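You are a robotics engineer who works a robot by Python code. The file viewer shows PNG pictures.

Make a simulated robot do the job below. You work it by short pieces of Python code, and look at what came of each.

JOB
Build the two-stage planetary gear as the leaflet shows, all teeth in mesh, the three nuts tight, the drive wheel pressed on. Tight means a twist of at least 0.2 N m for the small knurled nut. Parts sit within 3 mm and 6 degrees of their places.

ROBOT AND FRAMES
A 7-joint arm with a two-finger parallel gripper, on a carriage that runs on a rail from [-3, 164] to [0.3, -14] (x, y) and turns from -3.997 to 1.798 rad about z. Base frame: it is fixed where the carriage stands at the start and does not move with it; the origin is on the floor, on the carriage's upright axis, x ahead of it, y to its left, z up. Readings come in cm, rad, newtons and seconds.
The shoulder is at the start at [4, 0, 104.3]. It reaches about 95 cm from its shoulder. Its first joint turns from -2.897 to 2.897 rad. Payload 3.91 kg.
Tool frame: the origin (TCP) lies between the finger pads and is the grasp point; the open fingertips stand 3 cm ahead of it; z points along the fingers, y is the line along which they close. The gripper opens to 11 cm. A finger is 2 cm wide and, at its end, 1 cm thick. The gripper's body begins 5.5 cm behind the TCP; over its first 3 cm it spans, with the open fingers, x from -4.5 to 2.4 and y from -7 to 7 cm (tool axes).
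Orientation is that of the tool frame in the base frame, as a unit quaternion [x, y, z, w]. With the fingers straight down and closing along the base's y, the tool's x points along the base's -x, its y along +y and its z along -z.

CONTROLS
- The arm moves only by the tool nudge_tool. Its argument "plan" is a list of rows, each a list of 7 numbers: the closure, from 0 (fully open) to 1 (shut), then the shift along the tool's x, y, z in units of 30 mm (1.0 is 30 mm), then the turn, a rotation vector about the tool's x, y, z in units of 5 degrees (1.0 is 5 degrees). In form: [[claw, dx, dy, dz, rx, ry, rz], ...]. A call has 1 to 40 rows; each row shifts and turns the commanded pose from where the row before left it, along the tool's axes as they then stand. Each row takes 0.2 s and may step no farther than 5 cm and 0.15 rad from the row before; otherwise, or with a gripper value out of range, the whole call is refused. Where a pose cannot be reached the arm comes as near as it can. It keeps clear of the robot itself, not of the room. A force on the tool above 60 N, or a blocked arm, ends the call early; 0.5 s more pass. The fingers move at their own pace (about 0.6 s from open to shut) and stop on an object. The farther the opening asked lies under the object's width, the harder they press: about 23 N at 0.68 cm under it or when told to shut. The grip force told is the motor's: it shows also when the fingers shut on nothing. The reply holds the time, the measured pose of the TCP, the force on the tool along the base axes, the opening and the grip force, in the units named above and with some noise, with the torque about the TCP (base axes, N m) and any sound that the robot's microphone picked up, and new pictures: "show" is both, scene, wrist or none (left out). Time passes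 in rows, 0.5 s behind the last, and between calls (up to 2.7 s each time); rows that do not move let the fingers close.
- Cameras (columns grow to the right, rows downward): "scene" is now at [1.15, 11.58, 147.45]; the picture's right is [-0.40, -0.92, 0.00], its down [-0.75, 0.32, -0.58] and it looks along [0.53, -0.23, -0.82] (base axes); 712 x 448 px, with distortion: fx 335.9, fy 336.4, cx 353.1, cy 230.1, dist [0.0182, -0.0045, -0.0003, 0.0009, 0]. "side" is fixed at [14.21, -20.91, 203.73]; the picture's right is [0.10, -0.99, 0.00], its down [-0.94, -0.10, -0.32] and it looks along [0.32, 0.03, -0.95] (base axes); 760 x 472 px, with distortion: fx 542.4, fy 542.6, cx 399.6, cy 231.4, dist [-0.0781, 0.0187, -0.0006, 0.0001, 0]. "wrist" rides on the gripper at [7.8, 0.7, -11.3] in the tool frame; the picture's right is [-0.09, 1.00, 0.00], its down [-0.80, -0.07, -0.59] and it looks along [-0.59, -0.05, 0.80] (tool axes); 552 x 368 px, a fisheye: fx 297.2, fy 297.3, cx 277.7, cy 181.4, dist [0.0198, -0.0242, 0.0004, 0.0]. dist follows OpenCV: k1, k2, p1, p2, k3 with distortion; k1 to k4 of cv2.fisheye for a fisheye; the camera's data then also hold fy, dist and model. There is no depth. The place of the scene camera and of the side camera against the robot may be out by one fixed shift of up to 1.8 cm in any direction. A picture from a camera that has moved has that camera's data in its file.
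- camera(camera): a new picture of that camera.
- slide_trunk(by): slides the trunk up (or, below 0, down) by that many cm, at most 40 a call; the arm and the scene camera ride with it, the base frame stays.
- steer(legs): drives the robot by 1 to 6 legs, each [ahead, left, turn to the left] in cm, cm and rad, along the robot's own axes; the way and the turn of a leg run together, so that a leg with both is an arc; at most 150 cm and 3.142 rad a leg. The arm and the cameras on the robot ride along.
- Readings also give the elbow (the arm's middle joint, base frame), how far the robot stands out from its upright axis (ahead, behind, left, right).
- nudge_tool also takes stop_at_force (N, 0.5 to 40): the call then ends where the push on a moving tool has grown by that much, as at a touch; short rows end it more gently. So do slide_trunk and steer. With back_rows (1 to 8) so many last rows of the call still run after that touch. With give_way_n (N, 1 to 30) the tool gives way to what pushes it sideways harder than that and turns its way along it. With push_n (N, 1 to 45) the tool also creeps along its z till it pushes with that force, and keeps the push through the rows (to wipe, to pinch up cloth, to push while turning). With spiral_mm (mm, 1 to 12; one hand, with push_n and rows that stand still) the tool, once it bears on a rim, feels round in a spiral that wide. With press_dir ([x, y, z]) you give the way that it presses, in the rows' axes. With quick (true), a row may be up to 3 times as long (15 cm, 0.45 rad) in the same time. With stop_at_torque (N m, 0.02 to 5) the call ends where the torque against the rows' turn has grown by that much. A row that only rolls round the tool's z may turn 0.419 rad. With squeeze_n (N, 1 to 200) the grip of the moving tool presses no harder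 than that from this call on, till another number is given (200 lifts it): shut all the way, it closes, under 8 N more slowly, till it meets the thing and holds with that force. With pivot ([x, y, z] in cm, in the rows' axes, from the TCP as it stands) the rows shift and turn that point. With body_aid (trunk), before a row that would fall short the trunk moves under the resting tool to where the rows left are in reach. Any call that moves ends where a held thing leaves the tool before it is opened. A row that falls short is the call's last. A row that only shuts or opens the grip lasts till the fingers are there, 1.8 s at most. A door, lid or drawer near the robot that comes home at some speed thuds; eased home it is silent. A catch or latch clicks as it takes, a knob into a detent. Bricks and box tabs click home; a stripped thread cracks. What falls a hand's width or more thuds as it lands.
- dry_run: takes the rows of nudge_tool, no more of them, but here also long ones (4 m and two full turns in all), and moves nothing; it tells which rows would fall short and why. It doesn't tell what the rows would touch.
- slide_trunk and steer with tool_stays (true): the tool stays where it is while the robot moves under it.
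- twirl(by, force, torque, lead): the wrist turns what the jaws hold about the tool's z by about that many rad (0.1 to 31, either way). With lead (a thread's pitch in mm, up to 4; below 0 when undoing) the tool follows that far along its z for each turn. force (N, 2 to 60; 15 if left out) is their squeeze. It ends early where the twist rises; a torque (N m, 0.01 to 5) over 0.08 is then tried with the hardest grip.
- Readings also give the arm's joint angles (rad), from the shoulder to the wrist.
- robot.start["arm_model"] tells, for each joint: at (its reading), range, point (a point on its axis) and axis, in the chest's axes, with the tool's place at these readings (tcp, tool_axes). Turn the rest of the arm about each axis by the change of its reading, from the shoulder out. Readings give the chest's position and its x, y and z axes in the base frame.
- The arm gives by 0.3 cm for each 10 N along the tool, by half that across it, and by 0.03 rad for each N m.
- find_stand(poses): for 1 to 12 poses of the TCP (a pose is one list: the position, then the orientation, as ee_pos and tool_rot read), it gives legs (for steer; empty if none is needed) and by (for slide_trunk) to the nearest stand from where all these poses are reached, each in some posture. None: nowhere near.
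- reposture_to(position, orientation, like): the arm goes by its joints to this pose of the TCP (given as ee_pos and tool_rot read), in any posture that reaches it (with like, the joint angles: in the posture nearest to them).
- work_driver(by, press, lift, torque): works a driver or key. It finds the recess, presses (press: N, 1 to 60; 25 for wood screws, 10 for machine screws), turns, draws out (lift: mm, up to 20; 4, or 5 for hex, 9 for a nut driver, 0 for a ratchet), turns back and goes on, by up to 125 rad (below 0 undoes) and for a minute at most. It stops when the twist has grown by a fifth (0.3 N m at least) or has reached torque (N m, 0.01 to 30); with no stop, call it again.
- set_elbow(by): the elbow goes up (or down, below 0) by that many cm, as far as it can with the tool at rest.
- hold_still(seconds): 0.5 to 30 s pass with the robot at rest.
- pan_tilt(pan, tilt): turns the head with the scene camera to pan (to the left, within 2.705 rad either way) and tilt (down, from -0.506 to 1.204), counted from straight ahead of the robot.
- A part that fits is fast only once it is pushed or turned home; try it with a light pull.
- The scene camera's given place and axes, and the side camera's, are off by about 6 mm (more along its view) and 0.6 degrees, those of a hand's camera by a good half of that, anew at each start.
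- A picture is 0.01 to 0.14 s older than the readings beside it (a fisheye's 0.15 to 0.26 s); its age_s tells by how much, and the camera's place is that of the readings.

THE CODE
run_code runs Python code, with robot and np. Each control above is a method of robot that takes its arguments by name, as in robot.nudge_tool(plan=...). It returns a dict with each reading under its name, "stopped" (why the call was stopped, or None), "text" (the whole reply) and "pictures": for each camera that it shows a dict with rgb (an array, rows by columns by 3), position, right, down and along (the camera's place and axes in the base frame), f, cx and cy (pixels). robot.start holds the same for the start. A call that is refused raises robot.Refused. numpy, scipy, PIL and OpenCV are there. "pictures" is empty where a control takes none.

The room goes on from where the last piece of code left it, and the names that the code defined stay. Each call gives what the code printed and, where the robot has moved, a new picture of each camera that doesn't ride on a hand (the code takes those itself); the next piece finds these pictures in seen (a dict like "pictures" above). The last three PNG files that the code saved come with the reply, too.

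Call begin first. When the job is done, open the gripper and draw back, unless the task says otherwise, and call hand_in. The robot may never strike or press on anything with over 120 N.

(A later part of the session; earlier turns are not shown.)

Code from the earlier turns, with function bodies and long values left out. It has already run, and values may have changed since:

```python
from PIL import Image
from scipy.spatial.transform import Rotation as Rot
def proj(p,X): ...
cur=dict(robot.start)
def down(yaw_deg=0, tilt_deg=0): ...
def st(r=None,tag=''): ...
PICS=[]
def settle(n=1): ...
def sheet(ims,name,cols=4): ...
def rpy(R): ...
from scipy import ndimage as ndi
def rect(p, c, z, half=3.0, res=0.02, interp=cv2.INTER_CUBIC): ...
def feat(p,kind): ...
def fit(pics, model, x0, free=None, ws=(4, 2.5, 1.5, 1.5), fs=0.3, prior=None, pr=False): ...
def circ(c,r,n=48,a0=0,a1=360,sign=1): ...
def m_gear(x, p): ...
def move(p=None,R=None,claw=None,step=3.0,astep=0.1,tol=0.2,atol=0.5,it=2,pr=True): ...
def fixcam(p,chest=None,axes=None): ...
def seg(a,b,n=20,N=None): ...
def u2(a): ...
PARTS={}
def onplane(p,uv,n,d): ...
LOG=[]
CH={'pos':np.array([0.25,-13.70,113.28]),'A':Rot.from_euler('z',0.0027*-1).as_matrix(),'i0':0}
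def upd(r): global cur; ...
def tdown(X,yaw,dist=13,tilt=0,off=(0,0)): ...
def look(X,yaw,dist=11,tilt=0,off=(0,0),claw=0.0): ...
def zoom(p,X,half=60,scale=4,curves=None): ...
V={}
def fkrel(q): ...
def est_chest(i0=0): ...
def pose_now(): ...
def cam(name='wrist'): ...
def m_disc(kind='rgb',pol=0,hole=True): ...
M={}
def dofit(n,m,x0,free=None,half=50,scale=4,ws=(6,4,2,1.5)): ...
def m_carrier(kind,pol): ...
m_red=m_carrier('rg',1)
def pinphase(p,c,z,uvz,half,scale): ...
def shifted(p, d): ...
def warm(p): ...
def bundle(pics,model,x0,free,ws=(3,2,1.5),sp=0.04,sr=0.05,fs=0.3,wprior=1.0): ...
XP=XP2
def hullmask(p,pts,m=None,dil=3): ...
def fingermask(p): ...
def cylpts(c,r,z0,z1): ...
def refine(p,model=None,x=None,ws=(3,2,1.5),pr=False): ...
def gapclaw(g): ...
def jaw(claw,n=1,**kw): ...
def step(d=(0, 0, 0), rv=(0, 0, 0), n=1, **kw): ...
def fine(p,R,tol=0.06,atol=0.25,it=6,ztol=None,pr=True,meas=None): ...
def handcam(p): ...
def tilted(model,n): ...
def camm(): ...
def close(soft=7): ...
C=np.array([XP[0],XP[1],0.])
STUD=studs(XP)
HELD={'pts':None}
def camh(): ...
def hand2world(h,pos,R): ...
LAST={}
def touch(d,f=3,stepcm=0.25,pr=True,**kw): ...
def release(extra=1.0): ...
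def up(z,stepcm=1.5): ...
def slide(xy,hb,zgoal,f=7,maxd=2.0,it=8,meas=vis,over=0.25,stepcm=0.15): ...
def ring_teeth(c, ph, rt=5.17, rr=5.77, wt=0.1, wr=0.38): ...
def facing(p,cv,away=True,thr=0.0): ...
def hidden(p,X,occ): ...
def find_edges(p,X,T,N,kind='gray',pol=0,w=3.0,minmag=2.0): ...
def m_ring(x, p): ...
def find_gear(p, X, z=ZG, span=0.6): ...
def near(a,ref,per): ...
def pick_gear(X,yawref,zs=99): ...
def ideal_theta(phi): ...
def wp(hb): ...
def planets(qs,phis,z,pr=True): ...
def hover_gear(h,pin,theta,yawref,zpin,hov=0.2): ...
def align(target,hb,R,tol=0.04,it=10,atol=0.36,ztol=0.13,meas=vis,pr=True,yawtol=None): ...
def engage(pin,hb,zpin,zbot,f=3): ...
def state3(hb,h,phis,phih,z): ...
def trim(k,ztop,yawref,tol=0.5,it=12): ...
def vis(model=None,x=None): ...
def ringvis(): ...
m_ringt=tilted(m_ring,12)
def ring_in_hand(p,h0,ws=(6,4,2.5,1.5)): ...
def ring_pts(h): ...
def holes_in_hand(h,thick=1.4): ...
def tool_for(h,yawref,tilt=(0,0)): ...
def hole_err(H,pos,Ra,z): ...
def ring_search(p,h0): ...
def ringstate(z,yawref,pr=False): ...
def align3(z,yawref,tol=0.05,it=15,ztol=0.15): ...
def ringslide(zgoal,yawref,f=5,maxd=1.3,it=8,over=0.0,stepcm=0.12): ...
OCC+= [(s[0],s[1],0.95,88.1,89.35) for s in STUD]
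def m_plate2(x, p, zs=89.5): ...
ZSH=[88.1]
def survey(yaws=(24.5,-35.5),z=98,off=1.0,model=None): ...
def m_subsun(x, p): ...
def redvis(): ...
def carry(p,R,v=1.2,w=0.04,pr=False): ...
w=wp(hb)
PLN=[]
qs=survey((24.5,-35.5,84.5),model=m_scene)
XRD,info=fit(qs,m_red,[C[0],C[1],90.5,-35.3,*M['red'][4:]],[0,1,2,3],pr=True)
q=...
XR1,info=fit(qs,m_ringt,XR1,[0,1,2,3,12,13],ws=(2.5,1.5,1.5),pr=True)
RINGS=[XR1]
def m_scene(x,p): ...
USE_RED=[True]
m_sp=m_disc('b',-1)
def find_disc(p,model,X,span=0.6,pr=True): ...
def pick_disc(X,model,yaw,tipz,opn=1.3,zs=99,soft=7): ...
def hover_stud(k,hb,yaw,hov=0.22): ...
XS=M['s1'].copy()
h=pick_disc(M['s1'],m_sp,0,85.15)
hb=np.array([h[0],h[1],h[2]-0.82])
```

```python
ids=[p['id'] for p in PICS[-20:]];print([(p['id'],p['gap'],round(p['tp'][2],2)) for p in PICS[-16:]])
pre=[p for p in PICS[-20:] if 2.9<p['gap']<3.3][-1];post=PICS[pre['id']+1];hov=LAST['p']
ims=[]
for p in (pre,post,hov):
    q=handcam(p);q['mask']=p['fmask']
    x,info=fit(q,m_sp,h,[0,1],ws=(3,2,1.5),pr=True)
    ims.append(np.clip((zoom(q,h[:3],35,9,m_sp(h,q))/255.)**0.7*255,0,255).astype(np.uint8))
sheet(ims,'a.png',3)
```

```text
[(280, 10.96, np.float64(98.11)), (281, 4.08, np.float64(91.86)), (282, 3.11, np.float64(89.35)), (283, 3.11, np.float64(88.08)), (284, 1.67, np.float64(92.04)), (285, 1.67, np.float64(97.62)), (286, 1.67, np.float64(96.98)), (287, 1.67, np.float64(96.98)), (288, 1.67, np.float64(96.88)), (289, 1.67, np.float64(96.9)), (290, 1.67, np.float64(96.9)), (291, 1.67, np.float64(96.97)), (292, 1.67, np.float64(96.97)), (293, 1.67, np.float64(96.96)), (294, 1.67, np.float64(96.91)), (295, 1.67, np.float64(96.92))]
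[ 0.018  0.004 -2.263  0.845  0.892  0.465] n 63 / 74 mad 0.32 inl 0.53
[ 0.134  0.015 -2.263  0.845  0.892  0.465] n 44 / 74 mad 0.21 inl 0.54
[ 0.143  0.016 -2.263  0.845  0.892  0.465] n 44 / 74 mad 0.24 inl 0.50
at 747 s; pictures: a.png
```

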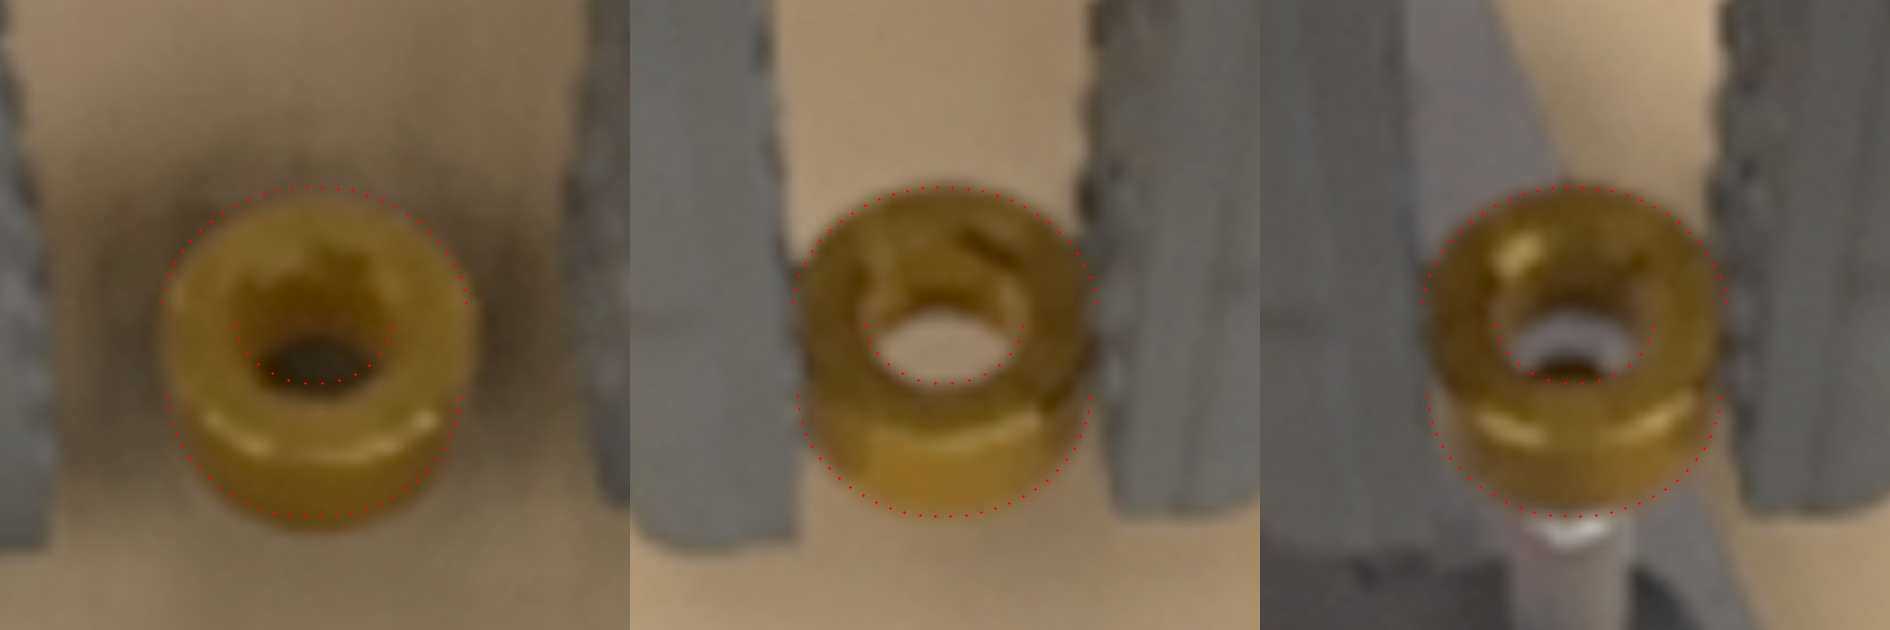

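```python
def onto_stud(k,hb,zbot):
    r=touch([0,0,-0.7],3,0.07);settle(3);w=wp(hb);print('engaged?',w-STUD[k]-[0,0,XP[11]],cur['mean force'])
    if w[2]>XP[11]-0.25: return False
    return slide(STUD[k],hb,zbot,f=6,over=0.1,maxd=1.8,it=6)
ok=onto_stud(0,hb,89.62);print(ok)
sheet([zoom(LAST['q'],STUD[0]+[0,0,91],100,4)],'a.png',1)
```

```text
touch [ 46.65 -23.33  96.57] F [1.6, 0.6, -0.5] M [-0.04, 0.0, 0.03] gap 1.67 | stopped in row 9: the force on the tool changed by as much a | []
engaged? [ 0.034  0.054 -0.164] [0.0, -0.27, -0.22]
False
at 750 s; pictures: scene, side, a.png
```

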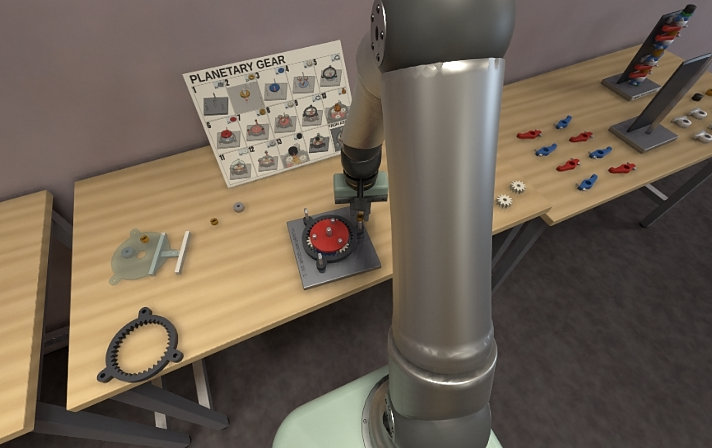

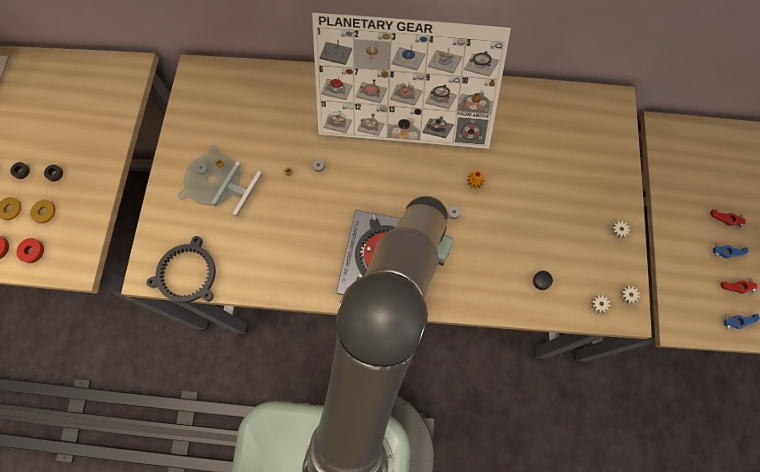

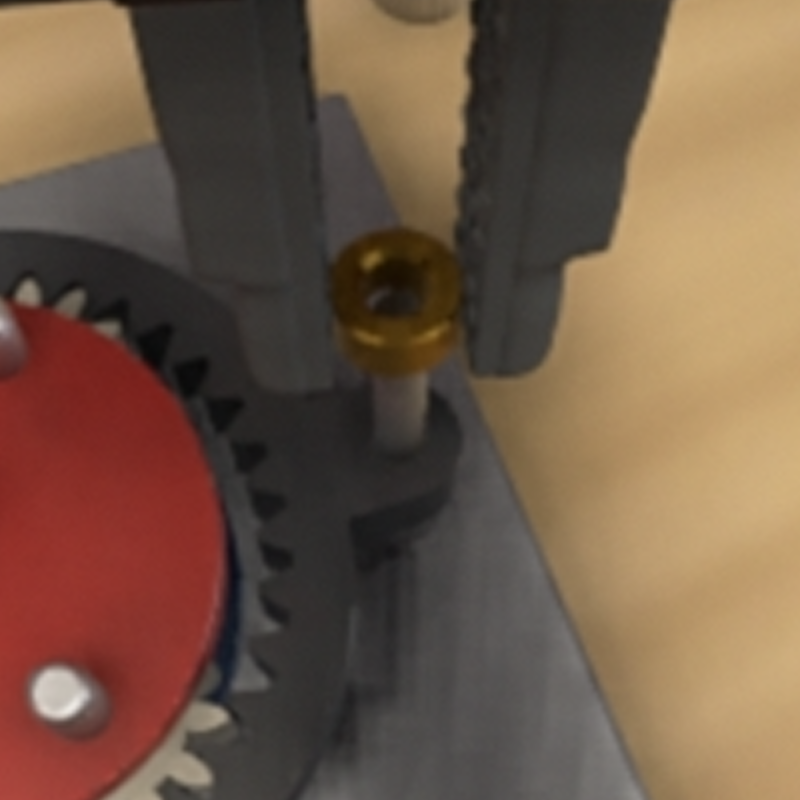

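```python
step([-0.0,-0.05,0.0]);settle(2);w=wp(hb);print(w-STUD[0]-[0,0,XP[11]])
for i in range(4):
    r=step([0,0,-0.1]);r=settle(3);w=wp(hb);print(w-STUD[0]-[0,0,XP[11]],cur['mean force'],cur['moment'])
    if cur['mean force'][2]>3: break
q=handcam(LAST['p']);q['mask']=LAST['p']['fmask'];x,info=fit(q,m_sp,h,[0,1],ws=(3,2,1.5),pr=True)
sheet([zoom(LAST['q'],STUD[0]+[0,0,93],60,7)],'a.png',1)
```

```text
[ 0.02   0.05  -0.164]
[ 0.011 -0.033 -0.176] [1.05, 0.3, 0.13] [0.03, 0.0, 0.0]
[ 0.009 -0.028 -0.294] [0.02, -0.07, -0.05] [0.0, -0.01, 0.0]
[ 0.051  0.059 -0.394] [0.18, -0.09, -0.16] [0.03, 0.02, 0.02]
[ 0.045  0.063 -0.499] [-0.19, 0.22, -0.28] [0.01, 0.0, 0.0]
[ 0.16  -0.02  -2.263  0.845  0.892  0.465] n 45 / 74 mad 0.33 inl 0.36
at 756 s; pictures: scene, side, a.png
```

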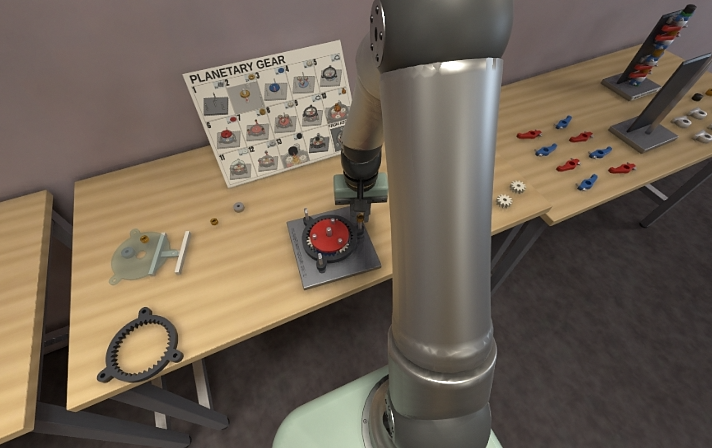

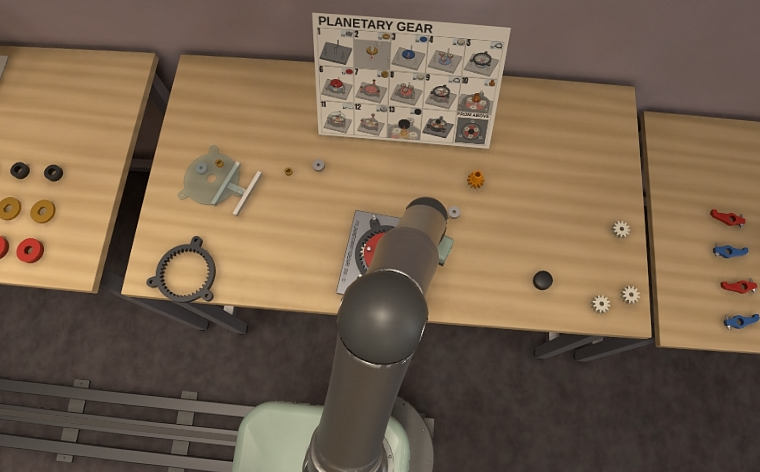

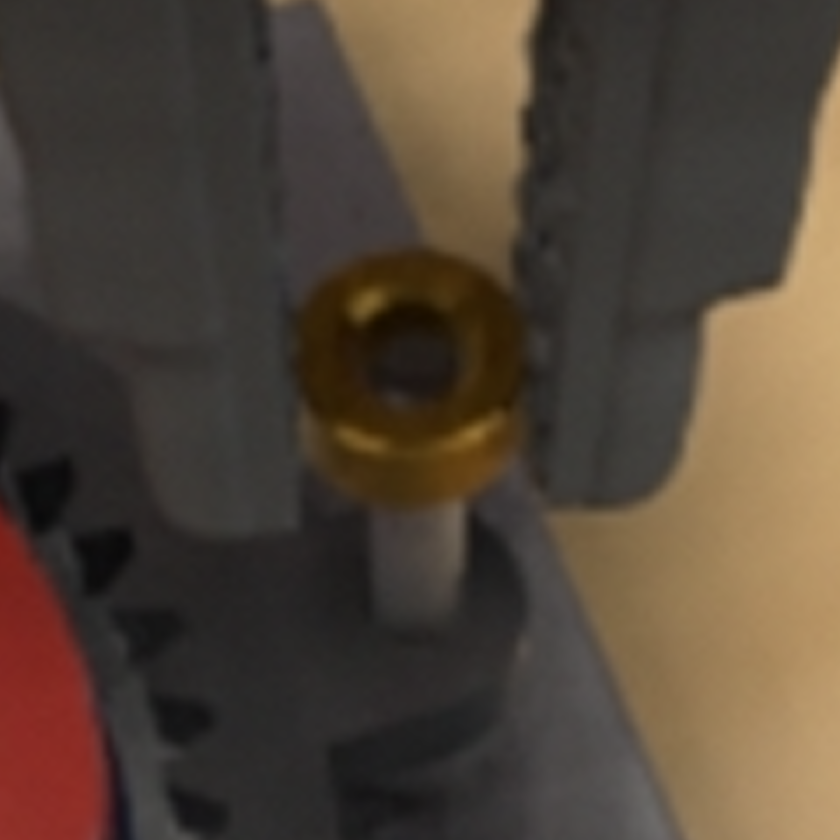

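```python
hb[0]=0.09
ok=slide(STUD[0],hb,89.6,f=6,over=0.1,maxd=1.8,it=5);print(ok)
w=wp(hb);print(w)
if w[2]<89.85:
    release(1.0);up(99)
    p=camh();im0=zoom(p,STUD[0]+[0,0,91],60,5)
    X=M['s1'].copy();X[:2]=PARTS['s2'][:2]
    h=pick_disc(X,m_sp,20,85.15)
    sheet([im0,LAST['hand']],'a.png',2)
```

```text
sl 0 err [-0.016 -0.084 -3.606] F [-0.19, 0.22, -0.28]
touch [ 46.65 -23.32  94.41] F [-0.2, 0.2, 0.5] M [-0.01, -0.01, 0.01] gap 1.67 |  | []
 sl 1 err [ 0.013 -0.029 -1.818] F [0.24, -0.1, 0.08]
touch [ 46.64 -23.4   92.59] F [0.6, 0.0, 0.1] M [0.05, -0.01, -0.02] gap 1.67 |  | []
 sl 2 err [ 0.018 -0.032  0.05 ] F [0.35, 0.03, -0.36]
True
[ 46.783 -23.365  89.541]
released t 764.1 p [46.65, -23.44, 92.59] rpy [ -0.21  -0.15 -19.92] F [0.9, -0.3, 0.3] M [-0.01, 0.0, 0.02] gap 2.68 gf 0.0 stop None
found [66.781 10.014 85.829] inl 0.86 n 74
found [66.81   9.997 85.829] inl 0.82 n 74
fine 2 err [ 0.018 -0.018 -0.099] [ 0.109  0.022 -0.211] F [-0.3, 0.0, 0.3]
touch [66.8  10.03 88.04] F [0.2, 0.8, -1.2] M [-0.01, -0.01, -0.03] gap 3.08 |  | []
found [66.805 10.009 85.829] inl 0.51 n 71
offset [-0.021 -0.013]
closed t 780.2 p [66.83, 9.99, 87.97] rpy [ 0.15  0.21 20.15] F [0.3, 0.5, -0.9] M [0.0, -0.01, -0.03] gap 1.69 gf 23.5 stop None
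[ 0.044  0.011 -2.191  0.845  0.892  0.465] n 44 / 74 mad 0.19 inl 0.58
[-0.031  0.019 -2.057  0.845  0.892  0.465] n 44 / 74 mad 0.15 inl 0.59
at 782 s; pictures: scene, side, a.png
```

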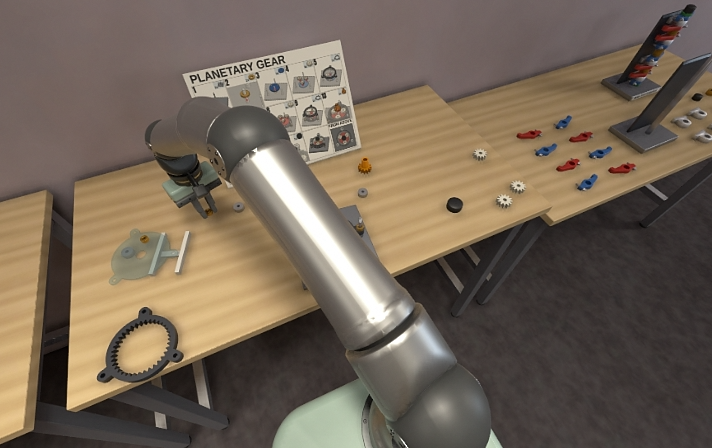

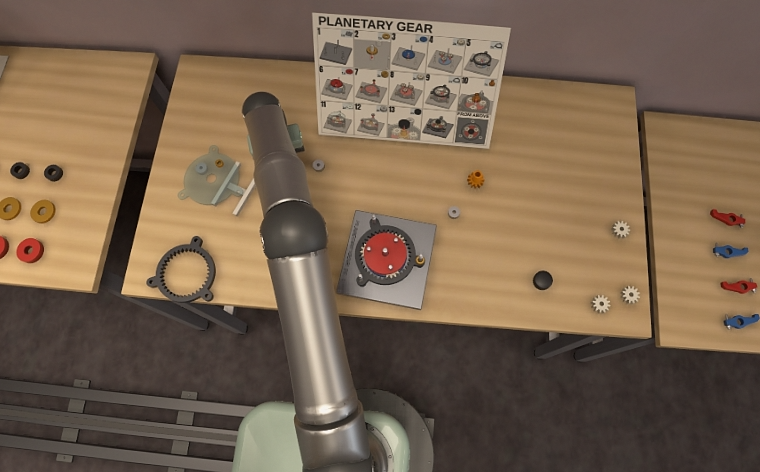

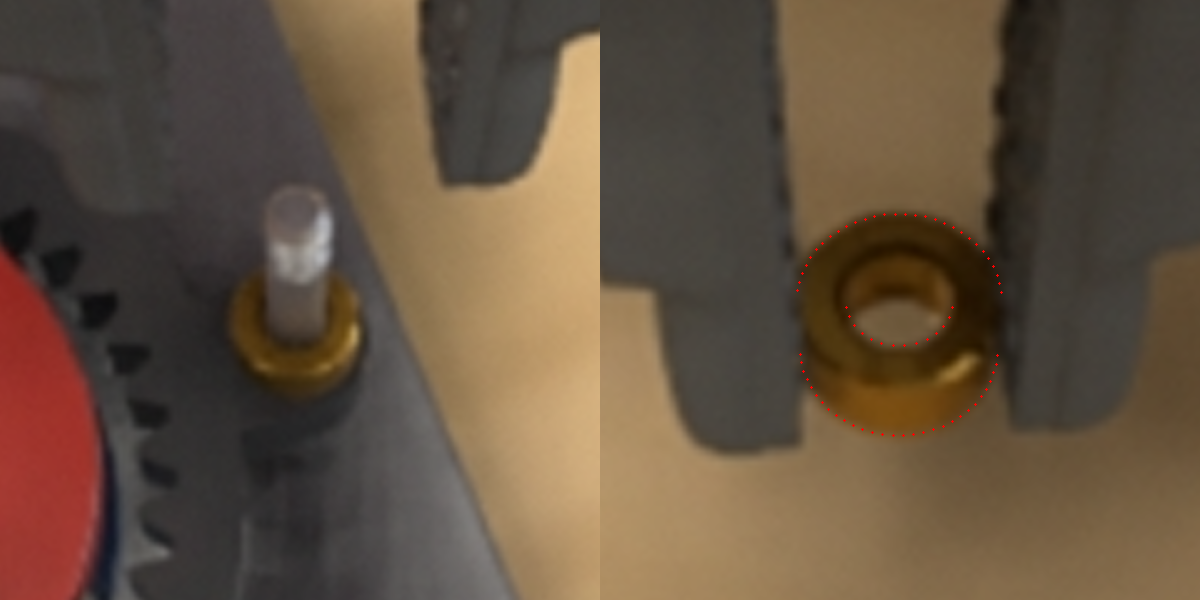

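```python
OCC.append((STUD[0][0],STUD[0][1],0.85,89.6,90.4))
hb=np.array([0.0,0.018,-2.11-0.85])
hover_stud(1,hb,24.5)
def onto_stud(k,hb,zbot):
    for tr in range(3):
        r=touch([0,0,-0.7 if tr==0 else -0.45],3.5,0.07);settle(3);w=wp(hb);e=w-STUD[k]-[0,0,XP[11]];print('engaged?',e,cur['mean force'])
        if e[2]<-0.3: return slide(STUD[k],hb,zbot,f=6,over=0.1,maxd=1.8,it=6)
        step([-e[0]*0.7,-e[1]*0.7,0]);settle()
    return False
ok=onto_stud(1,hb,89.6);print(ok)
w=wp(hb);print(w)
if w[2]<89.85:
    release(1.0);up(99)
p=camh();sheet([zoom(p,STUD[1]+[0,0,91],80,5)],'a.png',1)
```

```text
al 0 [-0.112  0.    -0.6  ] [ 0.021  0.244 -0.22 ] [-0.4, 0.1, -1.0]
 al 1 [ 0.111  0.03  -0.076] [ 0.036  0.222 -0.214] [-0.4, -0.3, 0.0]
 al 2 [ 0.102  0.014 -0.086] [ 0.039  0.295 -0.196] [-0.4, 0.6, 0.2]
 al 3 [ 0.08  -0.065  0.005] [ 0.029  0.26  -0.262] [0.1, -1.4, -0.4]
 al 4 [-0.033 -0.019  0.021] [ 0.038  0.256 -0.186] [0.6, 0.8, 0.0]
touch [ 54.69 -12.33  96.04] F [-0.4, 0.3, 0.2] M [-0.01, 0.02, 0.01] gap 1.69 |  | []
engaged? [ 0.099  0.036 -0.506] [-0.01, 0.05, -0.1]
 sl 0 err [-0.097 -0.049 -3.576] F [-0.01, 0.05, -0.1]
touch [ 54.5  -12.43  94.33] F [3.0, 0.5, -0.6] M [0.02, -0.05, -0.02] gap 1.69 |  | []
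 sl 1 err [ 0.056  0.009 -1.881] F [2.32, 0.28, 0.03]
touch [ 54.54 -12.45  92.46] F [0.7, 0.6, 0.5] M [0.02, -0.05, 0.02] gap 1.69 |  | []
 sl 2 err [ 0.058  0.016 -0.011] F [0.16, 0.56, 0.97]
True
[ 54.581 -12.443  89.605]
released t 803.1 p [54.57, -12.34, 92.37] rpy [-0.16 -0.2  24.6 ] F [0.5, 0.0, 0.1] M [0.01, -0.01, -0.01] gap 2.7 gf 0.0 stop None
at 805 s; pictures: scene, side, a.png
```

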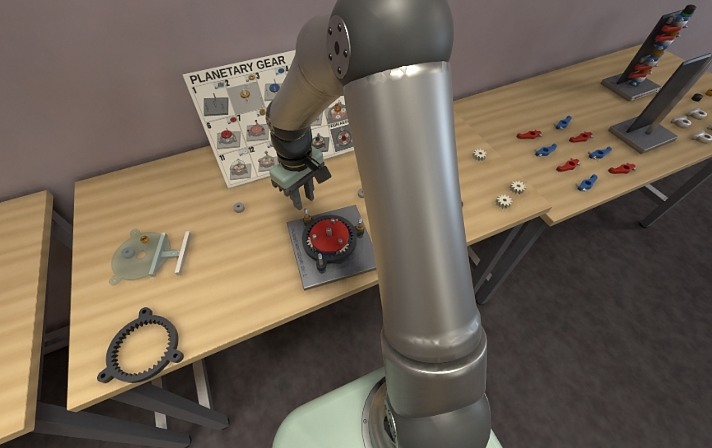

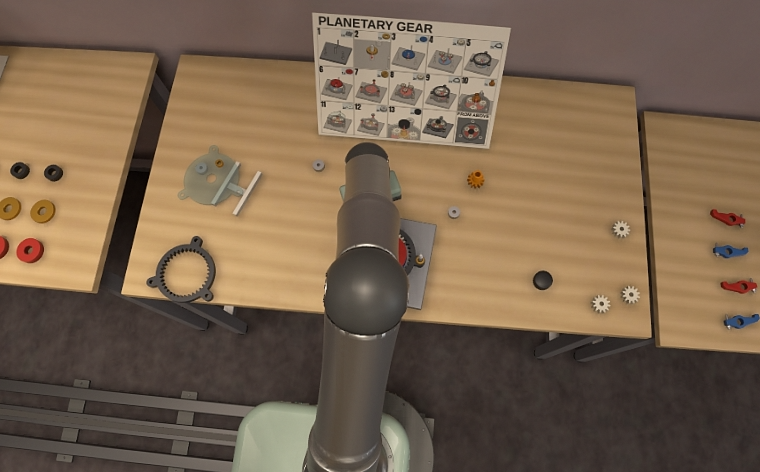

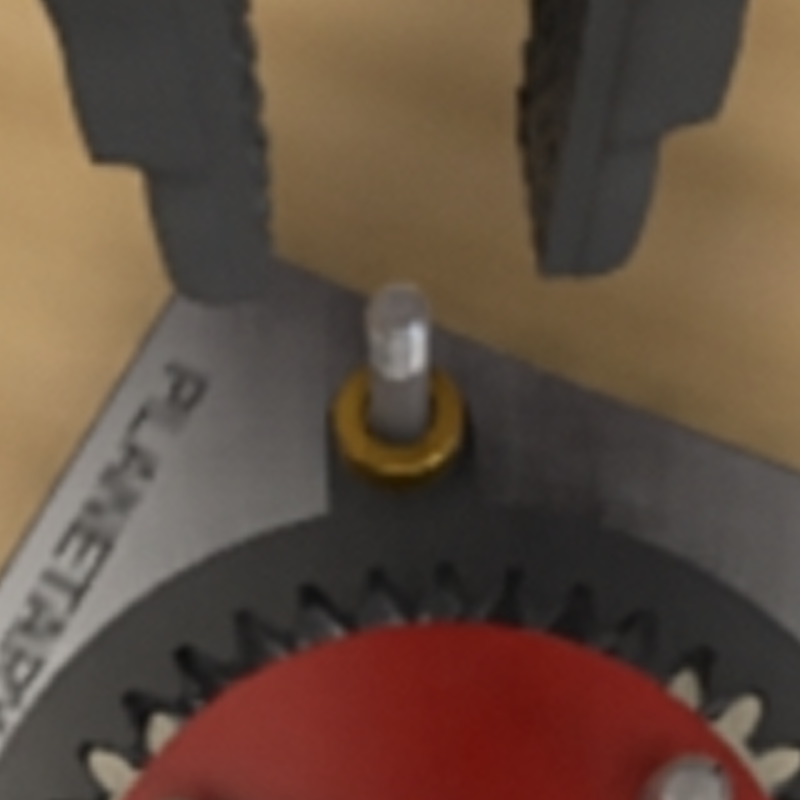

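```python
OCC.append((STUD[1][0],STUD[1][1],0.85,89.6,90.4))
def drive(dy):
    r=upd(robot.steer(legs=[[-0.0215*dy,dy,0.0]]));st(r,'drive');print(r['robot x, y, heading'],r['chest position'],r['chest axes'])
    settle(2);CH['i0']=len(LOG)-1;CH['pos']=np.array(cur['chest position']);CH['A']=Rot.from_matrix(np.array(cur['chest axes']).T).as_matrix()
def rechest(pics=()):
    CH['pos'],CH['A']=est_chest(CH['i0'])
    for p in pics: fixcam(p,CH['pos'].copy(),CH['A'].copy())
move([52,-8,103],down(0),claw=0)
drive(24)
CV=[look(PARTS['cover'],20,13,0,(1,0)),look(PARTS['cover'],20,13,-35),look(PARTS['cover'],90,13,-30),look(PARTS['cover'],90,13,0,(1,0)),look(PARTS['cover'],-50,13,0,(1,0))]
move([58,28,101],down(0),pr=False)
rechest(CV)
sheet([zoom(p,PARTS['cover'],140,3)[:690] for p in CV[:4]],'a.png',2)
Image.fromarray(rect(CV[0],PARTS['cover'],86.5,10,0.02)).save('b.png');print(PARTS['cover'])
```

```text
t 806.3 p [51.91, -8.0, 103.11] rpy [0.   0.46 0.  ] F [0.0, 0.0, 0.1] M [-0.03, 0.01, 0.02] gap 10.98 gf 0.1 stop None
drive t 808.3 p [51.38, 15.32, 103.03] rpy [-0.12  0.57 -0.34] F [0.1, 0.3, -0.5] M [0.0, -0.01, -0.02] gap 10.98 gf 0.1 stop None
[0.19, 9.61, -0.006] [-0.15, 10.17, 113.46] [[1.0, -0.0053, 0.0], [0.0053, 1.0, -0.0001], [0.0, 0.0001, 1.0]]
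23 from ee [ -0.142  10.211 113.264] [0.08  0.076 0.095] chest read [ -0.168  10.279 113.293] [0.046 0.063 0.114] rot [0.016 0.005 0.007] [0.067 0.099 0.114] yaw [ 0.     0.    -0.005]
[62.692 27.898 86.8  ]
at 833 s; pictures: scene, side, a.png, b.png
```

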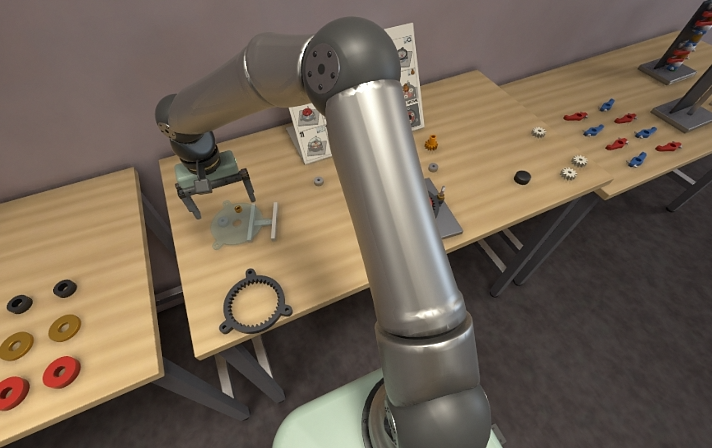

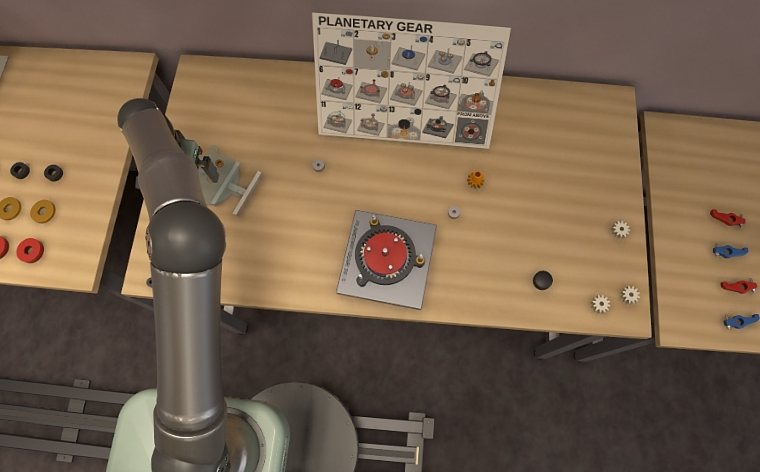

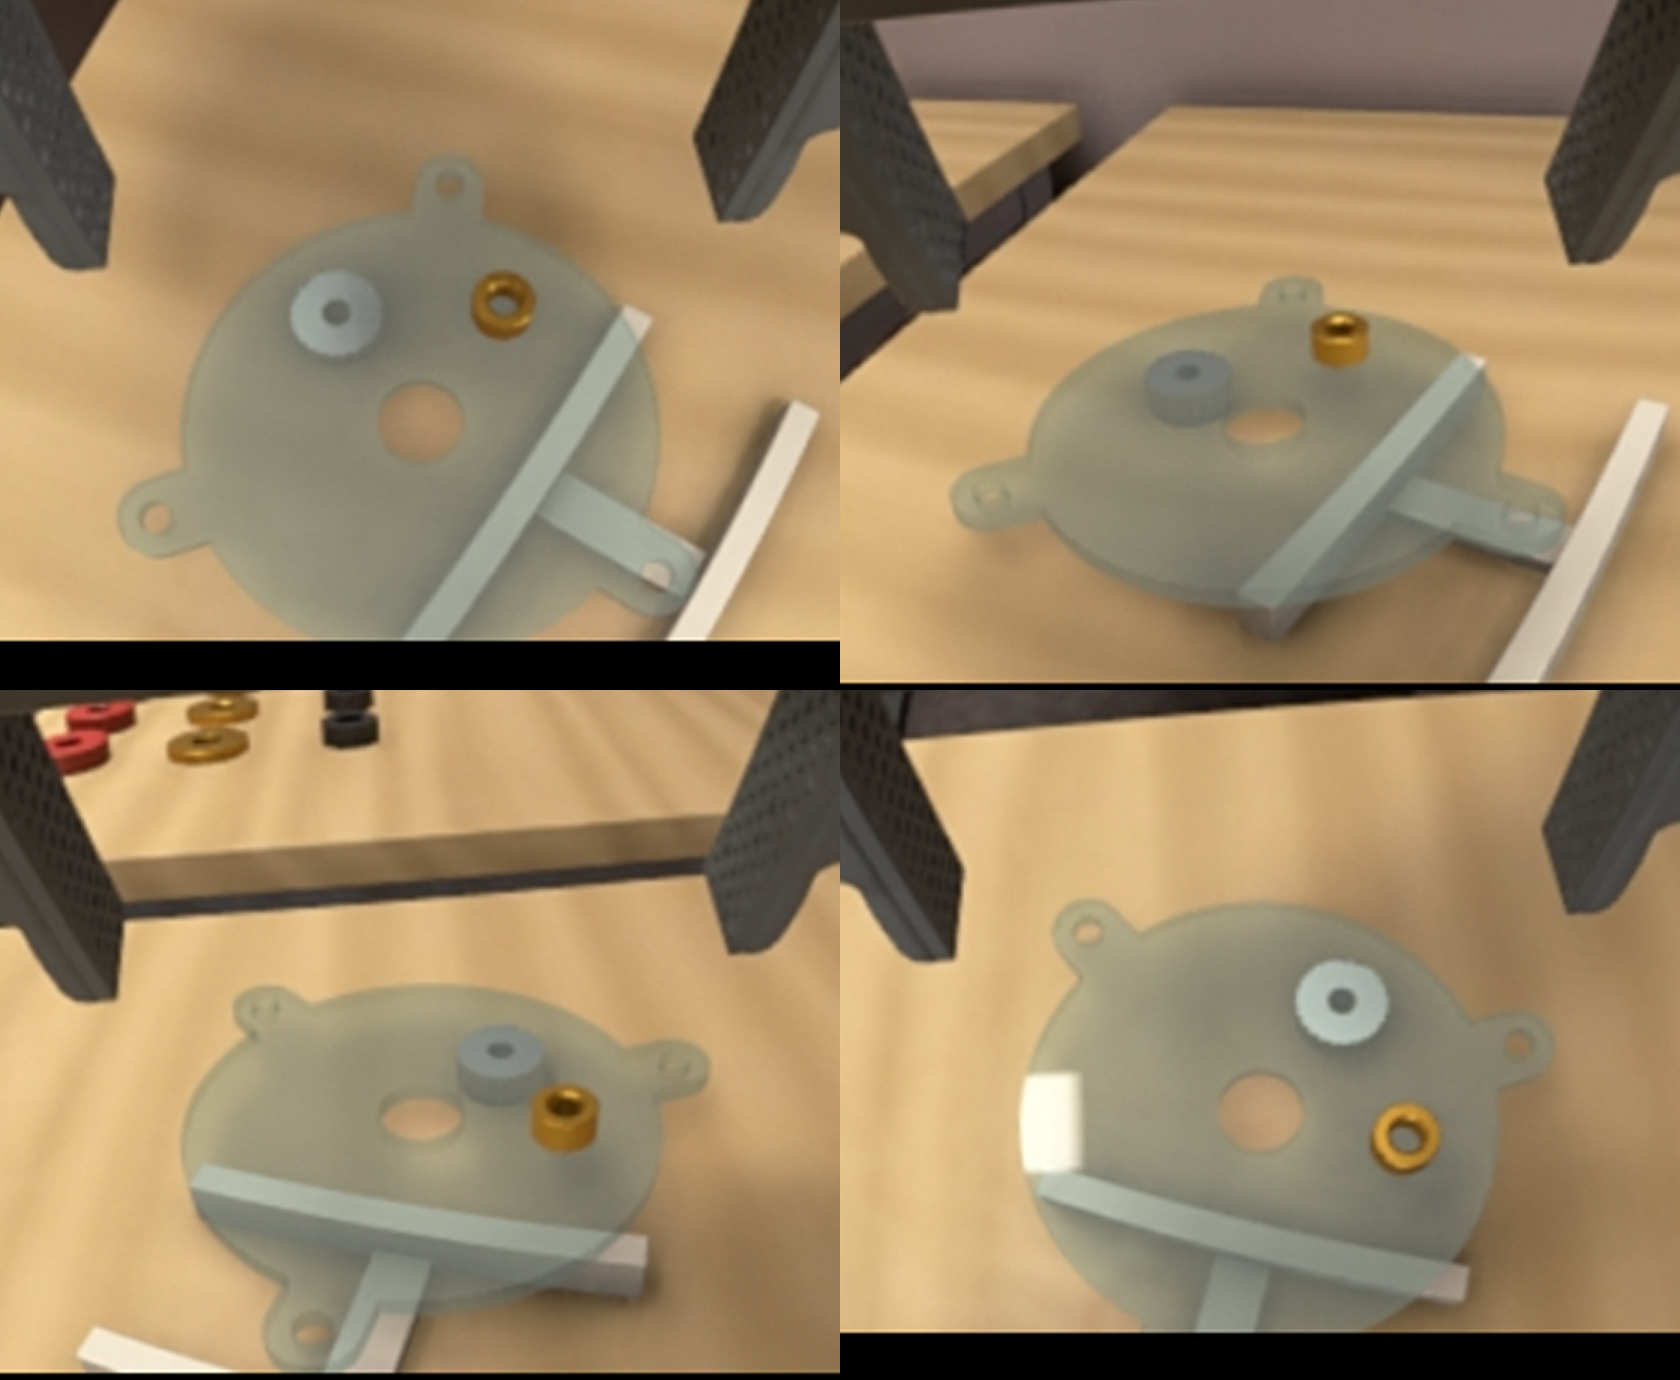

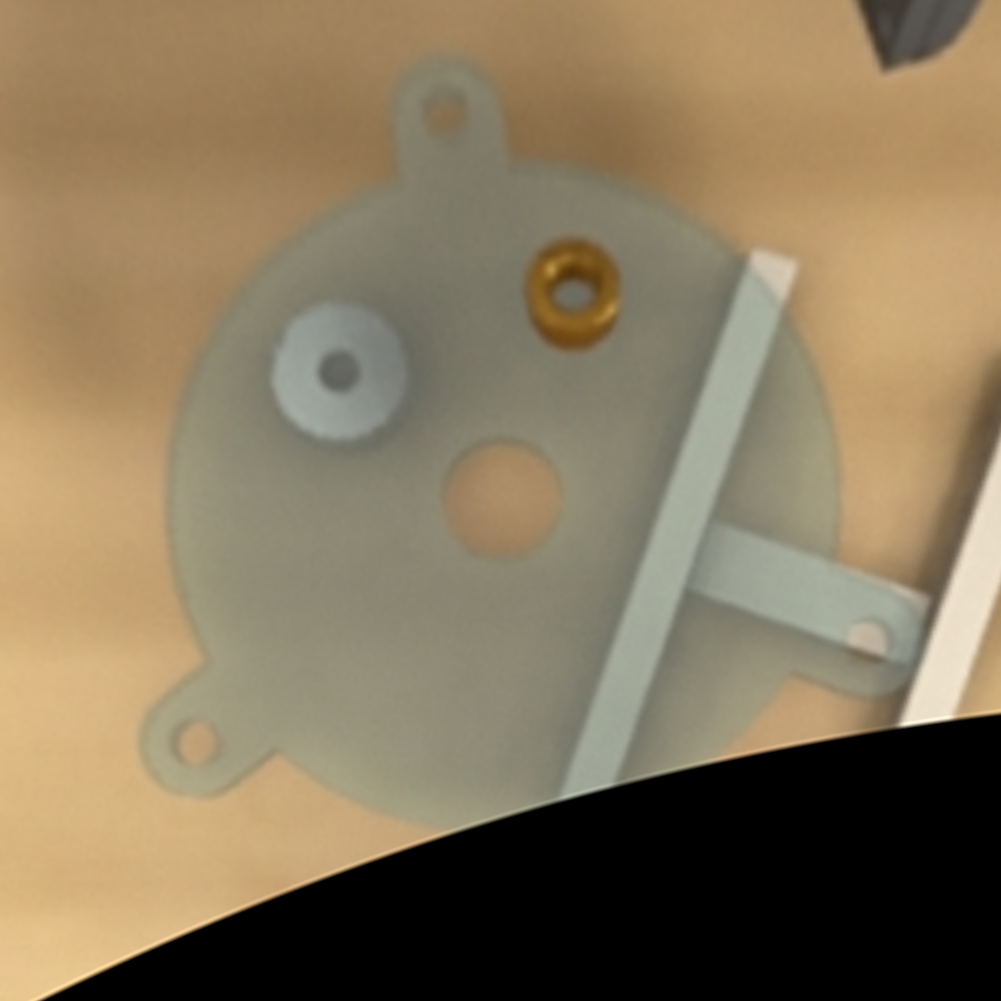

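```python
CK=['rb',-1]
def m_cover(x,p): # x,y,ztop,lug angle,h,Ro,Rl,rlug,rhole,rcentre
    c=np.array(x[:3]);L=[];hv=np.array([0,0,x[4]]);o=np.array(p['position'])
    def sil(cv):
        X,T,N=cv;f=((o-X)[:,:2]*N[:,:2]).sum(1)>0
        return X-f[:,None]*hv,T,N
    for k in range(3):
        a=x[3]+120*k;q=c+x[6]*u2(a)
        L.append((*sil(circ(c,x[5],30,a+14,a+106)),*CK))
        L.append((*sil(circ(q,x[7],14,a-85,a+85)),*CK))
        for sg in (-1,1):
            L.append((*sil(seg(c+6.85*u2(a)+sg*x[7]*u2(a+90),q+sg*x[7]*u2(a+90),5,sg*u2(a+90))),*CK))
        L.append((*sil(circ(q,x[8],12,sign=-1)),*CK))
    L.append((*sil(circ(c,x[9],30,sign=-1)),*CK))
    return L
m_covert=tilted(m_cover,10)
x0=[62.75,27.85,86.5,8.5,0.45,6.67,7.785,1.07,0.43,1.22,0,0]
x,info=fit(CV,m_covert,x0,[0,1,2,3,10,11],ws=(6,4,2.5,1.5),pr=True)
XC,D,info=bundle(CV,m_covert,x,list(range(12)),ws=(2,1.5));print(XC,info)
CVq=[shifted(p,d) for p,d in zip(CV,D)]
X=M['s1'].copy();X[:3]=[66.4,26.45,87.4]
x=find_disc(CVq[0],m_sp,X);XS3,info=fit(CVq,m_sp,x,[0,1,2],ws=(5,3,2,1.5),pr=True)
sheet([zoom(p,PARTS['cover'],140,3,m_covert(XC,p)+m_sp(XS3,p))[:690] for p in CVq[:4]],'a.png',2)
```

```text
[62.71  27.834 86.837  8.342  0.45   6.67   7.785  1.07   0.43   1.22  -1.299  0.15 ] n 948 / 1140 mad 0.45 inl 0.46
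[62.734 27.835 86.844  8.315  0.57   6.696  7.796  1.091  0.435  1.192 -1.364  0.531] {'mad': np.float64(0.16030248053976864), 'n': 1012}
found [66.633 26.413 87.4  ] inl 0.92 n 73
[66.478 26.412 87.765  0.845  0.892  0.465] n 368 / 370 mad 0.18 inl 0.81
at 833 s; pictures: a.png
```

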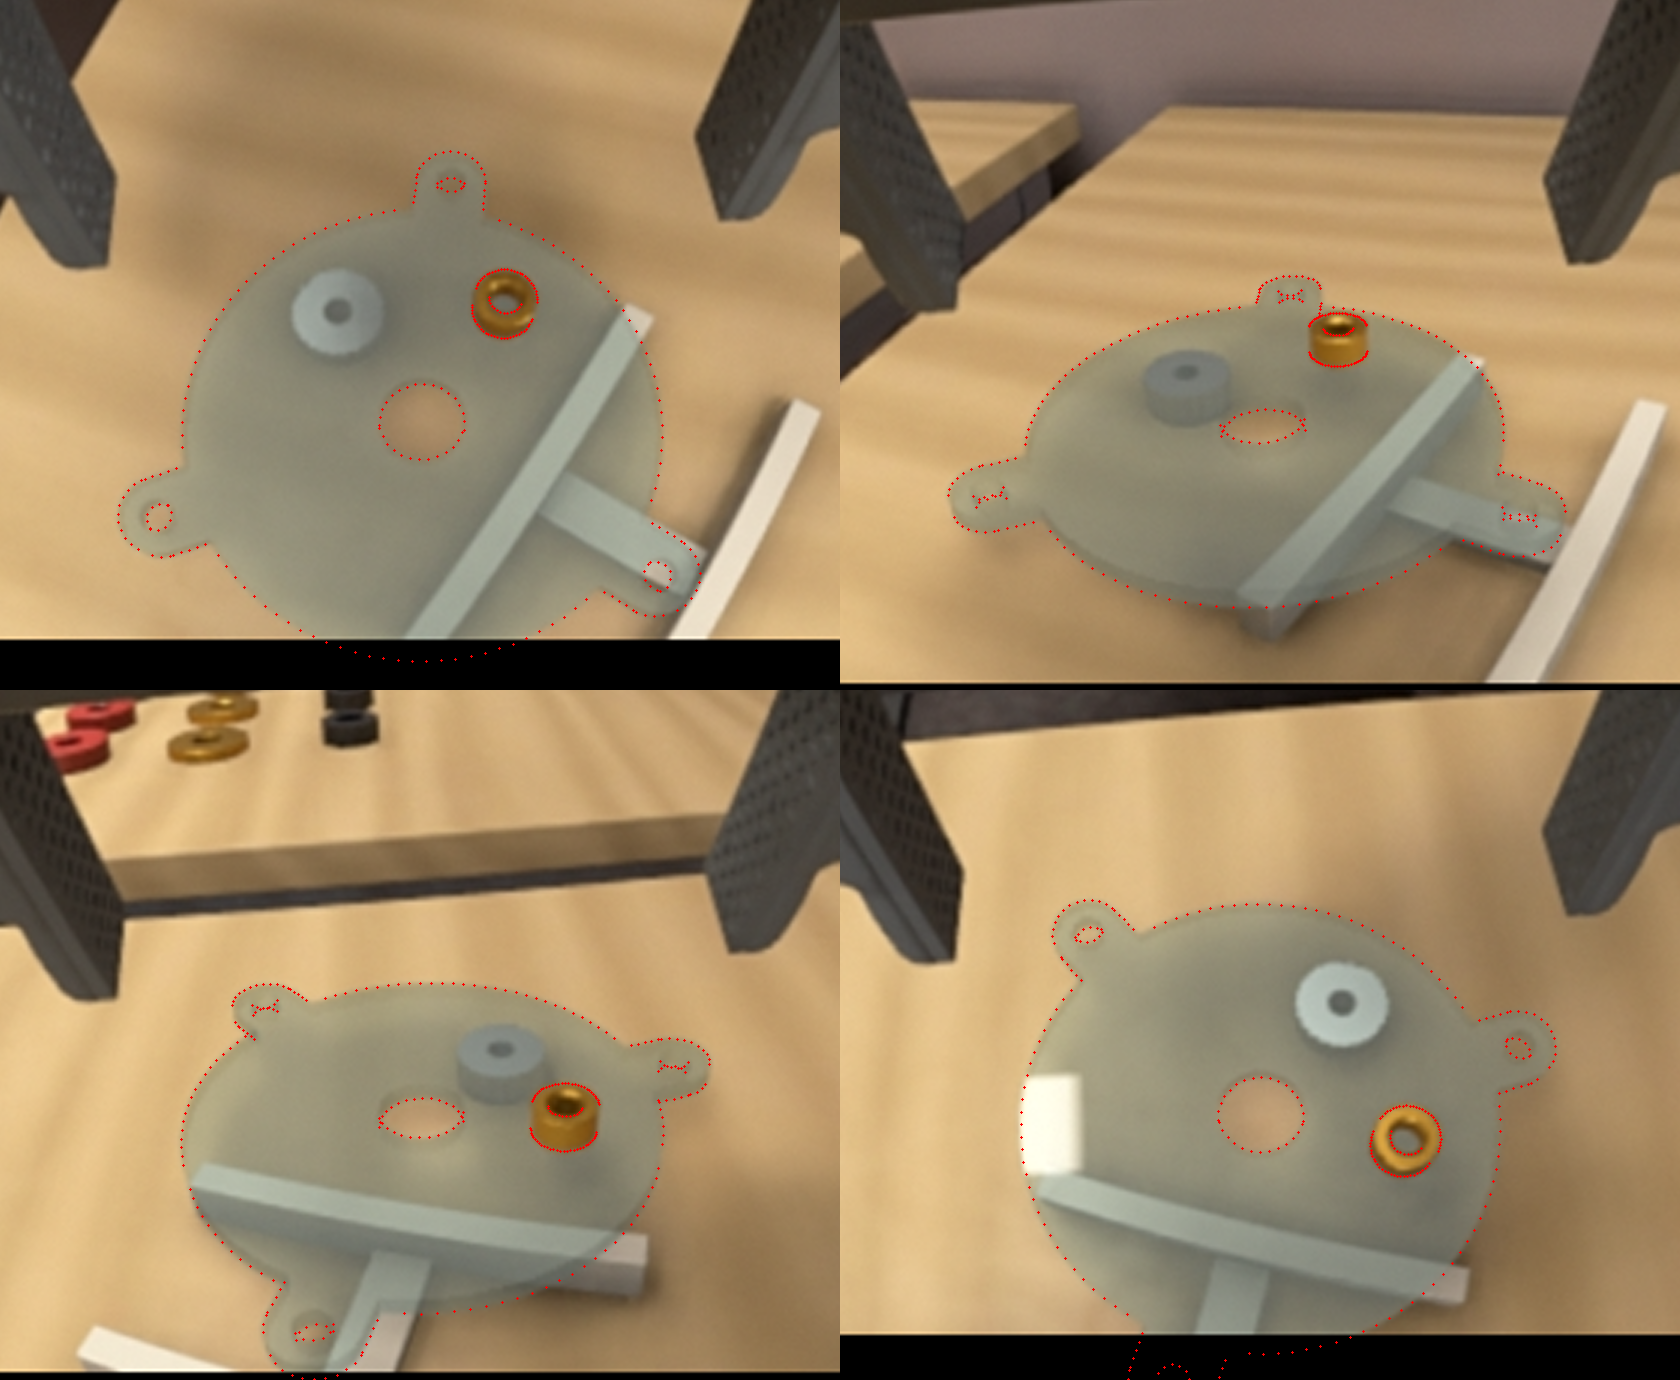

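```python
h=pick_disc(XS3,m_sp,0,87.08)
rechest()
q=handcam(PICS[-1]);h2,info=fit(q,m_sp,h,[0,1,2],ws=(1.5,1.5),pr=True)
hm=(h+h2)/2;hb=np.array([hm[0],hm[1],hm[2]-0.85]);print(hb)
up(100);carry([52,5,100],down(30),v=2)
hover_stud(2,hb,60)
print(LAST['q']['d'])
sheet([LAST['hand'],zoom(LAST['q'],STUD[2]+[0,0,93],100,3,m_scene(XP,LAST['q']))],'a.png',2)
```

```text
found [66.464 26.369 87.765] inl 0.82 n 73
found [66.412 26.424 87.765] inl 0.88 n 72
fine 3 err [ 0.071  0.057 -0.064] [ 0.219 -0.118  0.1  ] F [0.2, -0.2, 0.7]
touch [66.43 26.24 89.96] F [0.2, 0.1, -0.1] M [0.0, -0.01, -0.02] gap 3.06 |  | []
found [66.434 26.309 87.765] inl 0.92 n 71
offset [-0.016  0.082]
closed t 847.3 p [66.5, 26.25, 90.14] rpy [0.   0.46 0.34] F [0.3, 0.4, 1.0] M [-0.02, -0.05, -0.02] gap 1.6 gf 21.1 stop None
[ 0.026  0.026 -2.211  0.845  0.892  0.465] n 40 / 74 mad 0.12 inl 0.51
[ 0.04   0.026 -2.236  0.845  0.892  0.465] n 39 / 74 mad 0.10 inl 0.51
36 from ee [ -0.155  10.222 113.302] [0.081 0.071 0.111] chest read [ -0.159  10.244 113.342] [0.043 0.069 0.112] rot [ 0.012 -0.008  0.003] [0.076 0.099 0.101] yaw [ 0.     0.    -0.005]
[ 0.04   0.026 -2.236  0.845  0.892  0.465] n 39 / 74 mad 0.10 inl 0.51
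[ 0.033  0.026 -3.074]
 al 0 [-0.04   0.049 -0.599] [-0.291  0.309  0.011] [-0.2, -0.4, -0.1]
 al 1 [ 0.061 -0.009  0.023] [-0.315  0.321  0.037] [0.0, 0.8, -0.5]
 al 2 [ 0.048 -0.001  0.003] [-0.31   0.326  0.038] [-0.1, 0.4, 0.3]
 al 3 [ 0.072 -0.014 -0.019] [-0.537 -0.162  0.027] [0.0, -0.1, 0.2]
 al 4 [-0.031  0.043  0.028] [-0.069 -0.306 -0.007] [0.1, -0.2, 0.2]
 al 5 [-0.044  0.041  0.034] [-0.073 -0.3   -0.01 ] [-0.2, -0.2, -0.5]
 al 6 [-0.066  0.    -0.031] [-0.047 -0.344  0.021] [0.4, -0.3, -0.9]
 al 7 [-0.02  -0.011 -0.03 ] [ 0.146  0.074 -0.034] [0.4, -0.1, 0.1]
[ 0.092 -0.03   0.032  0.016 -0.043 -0.032]
at 863 s; pictures: scene, side, a.png
```

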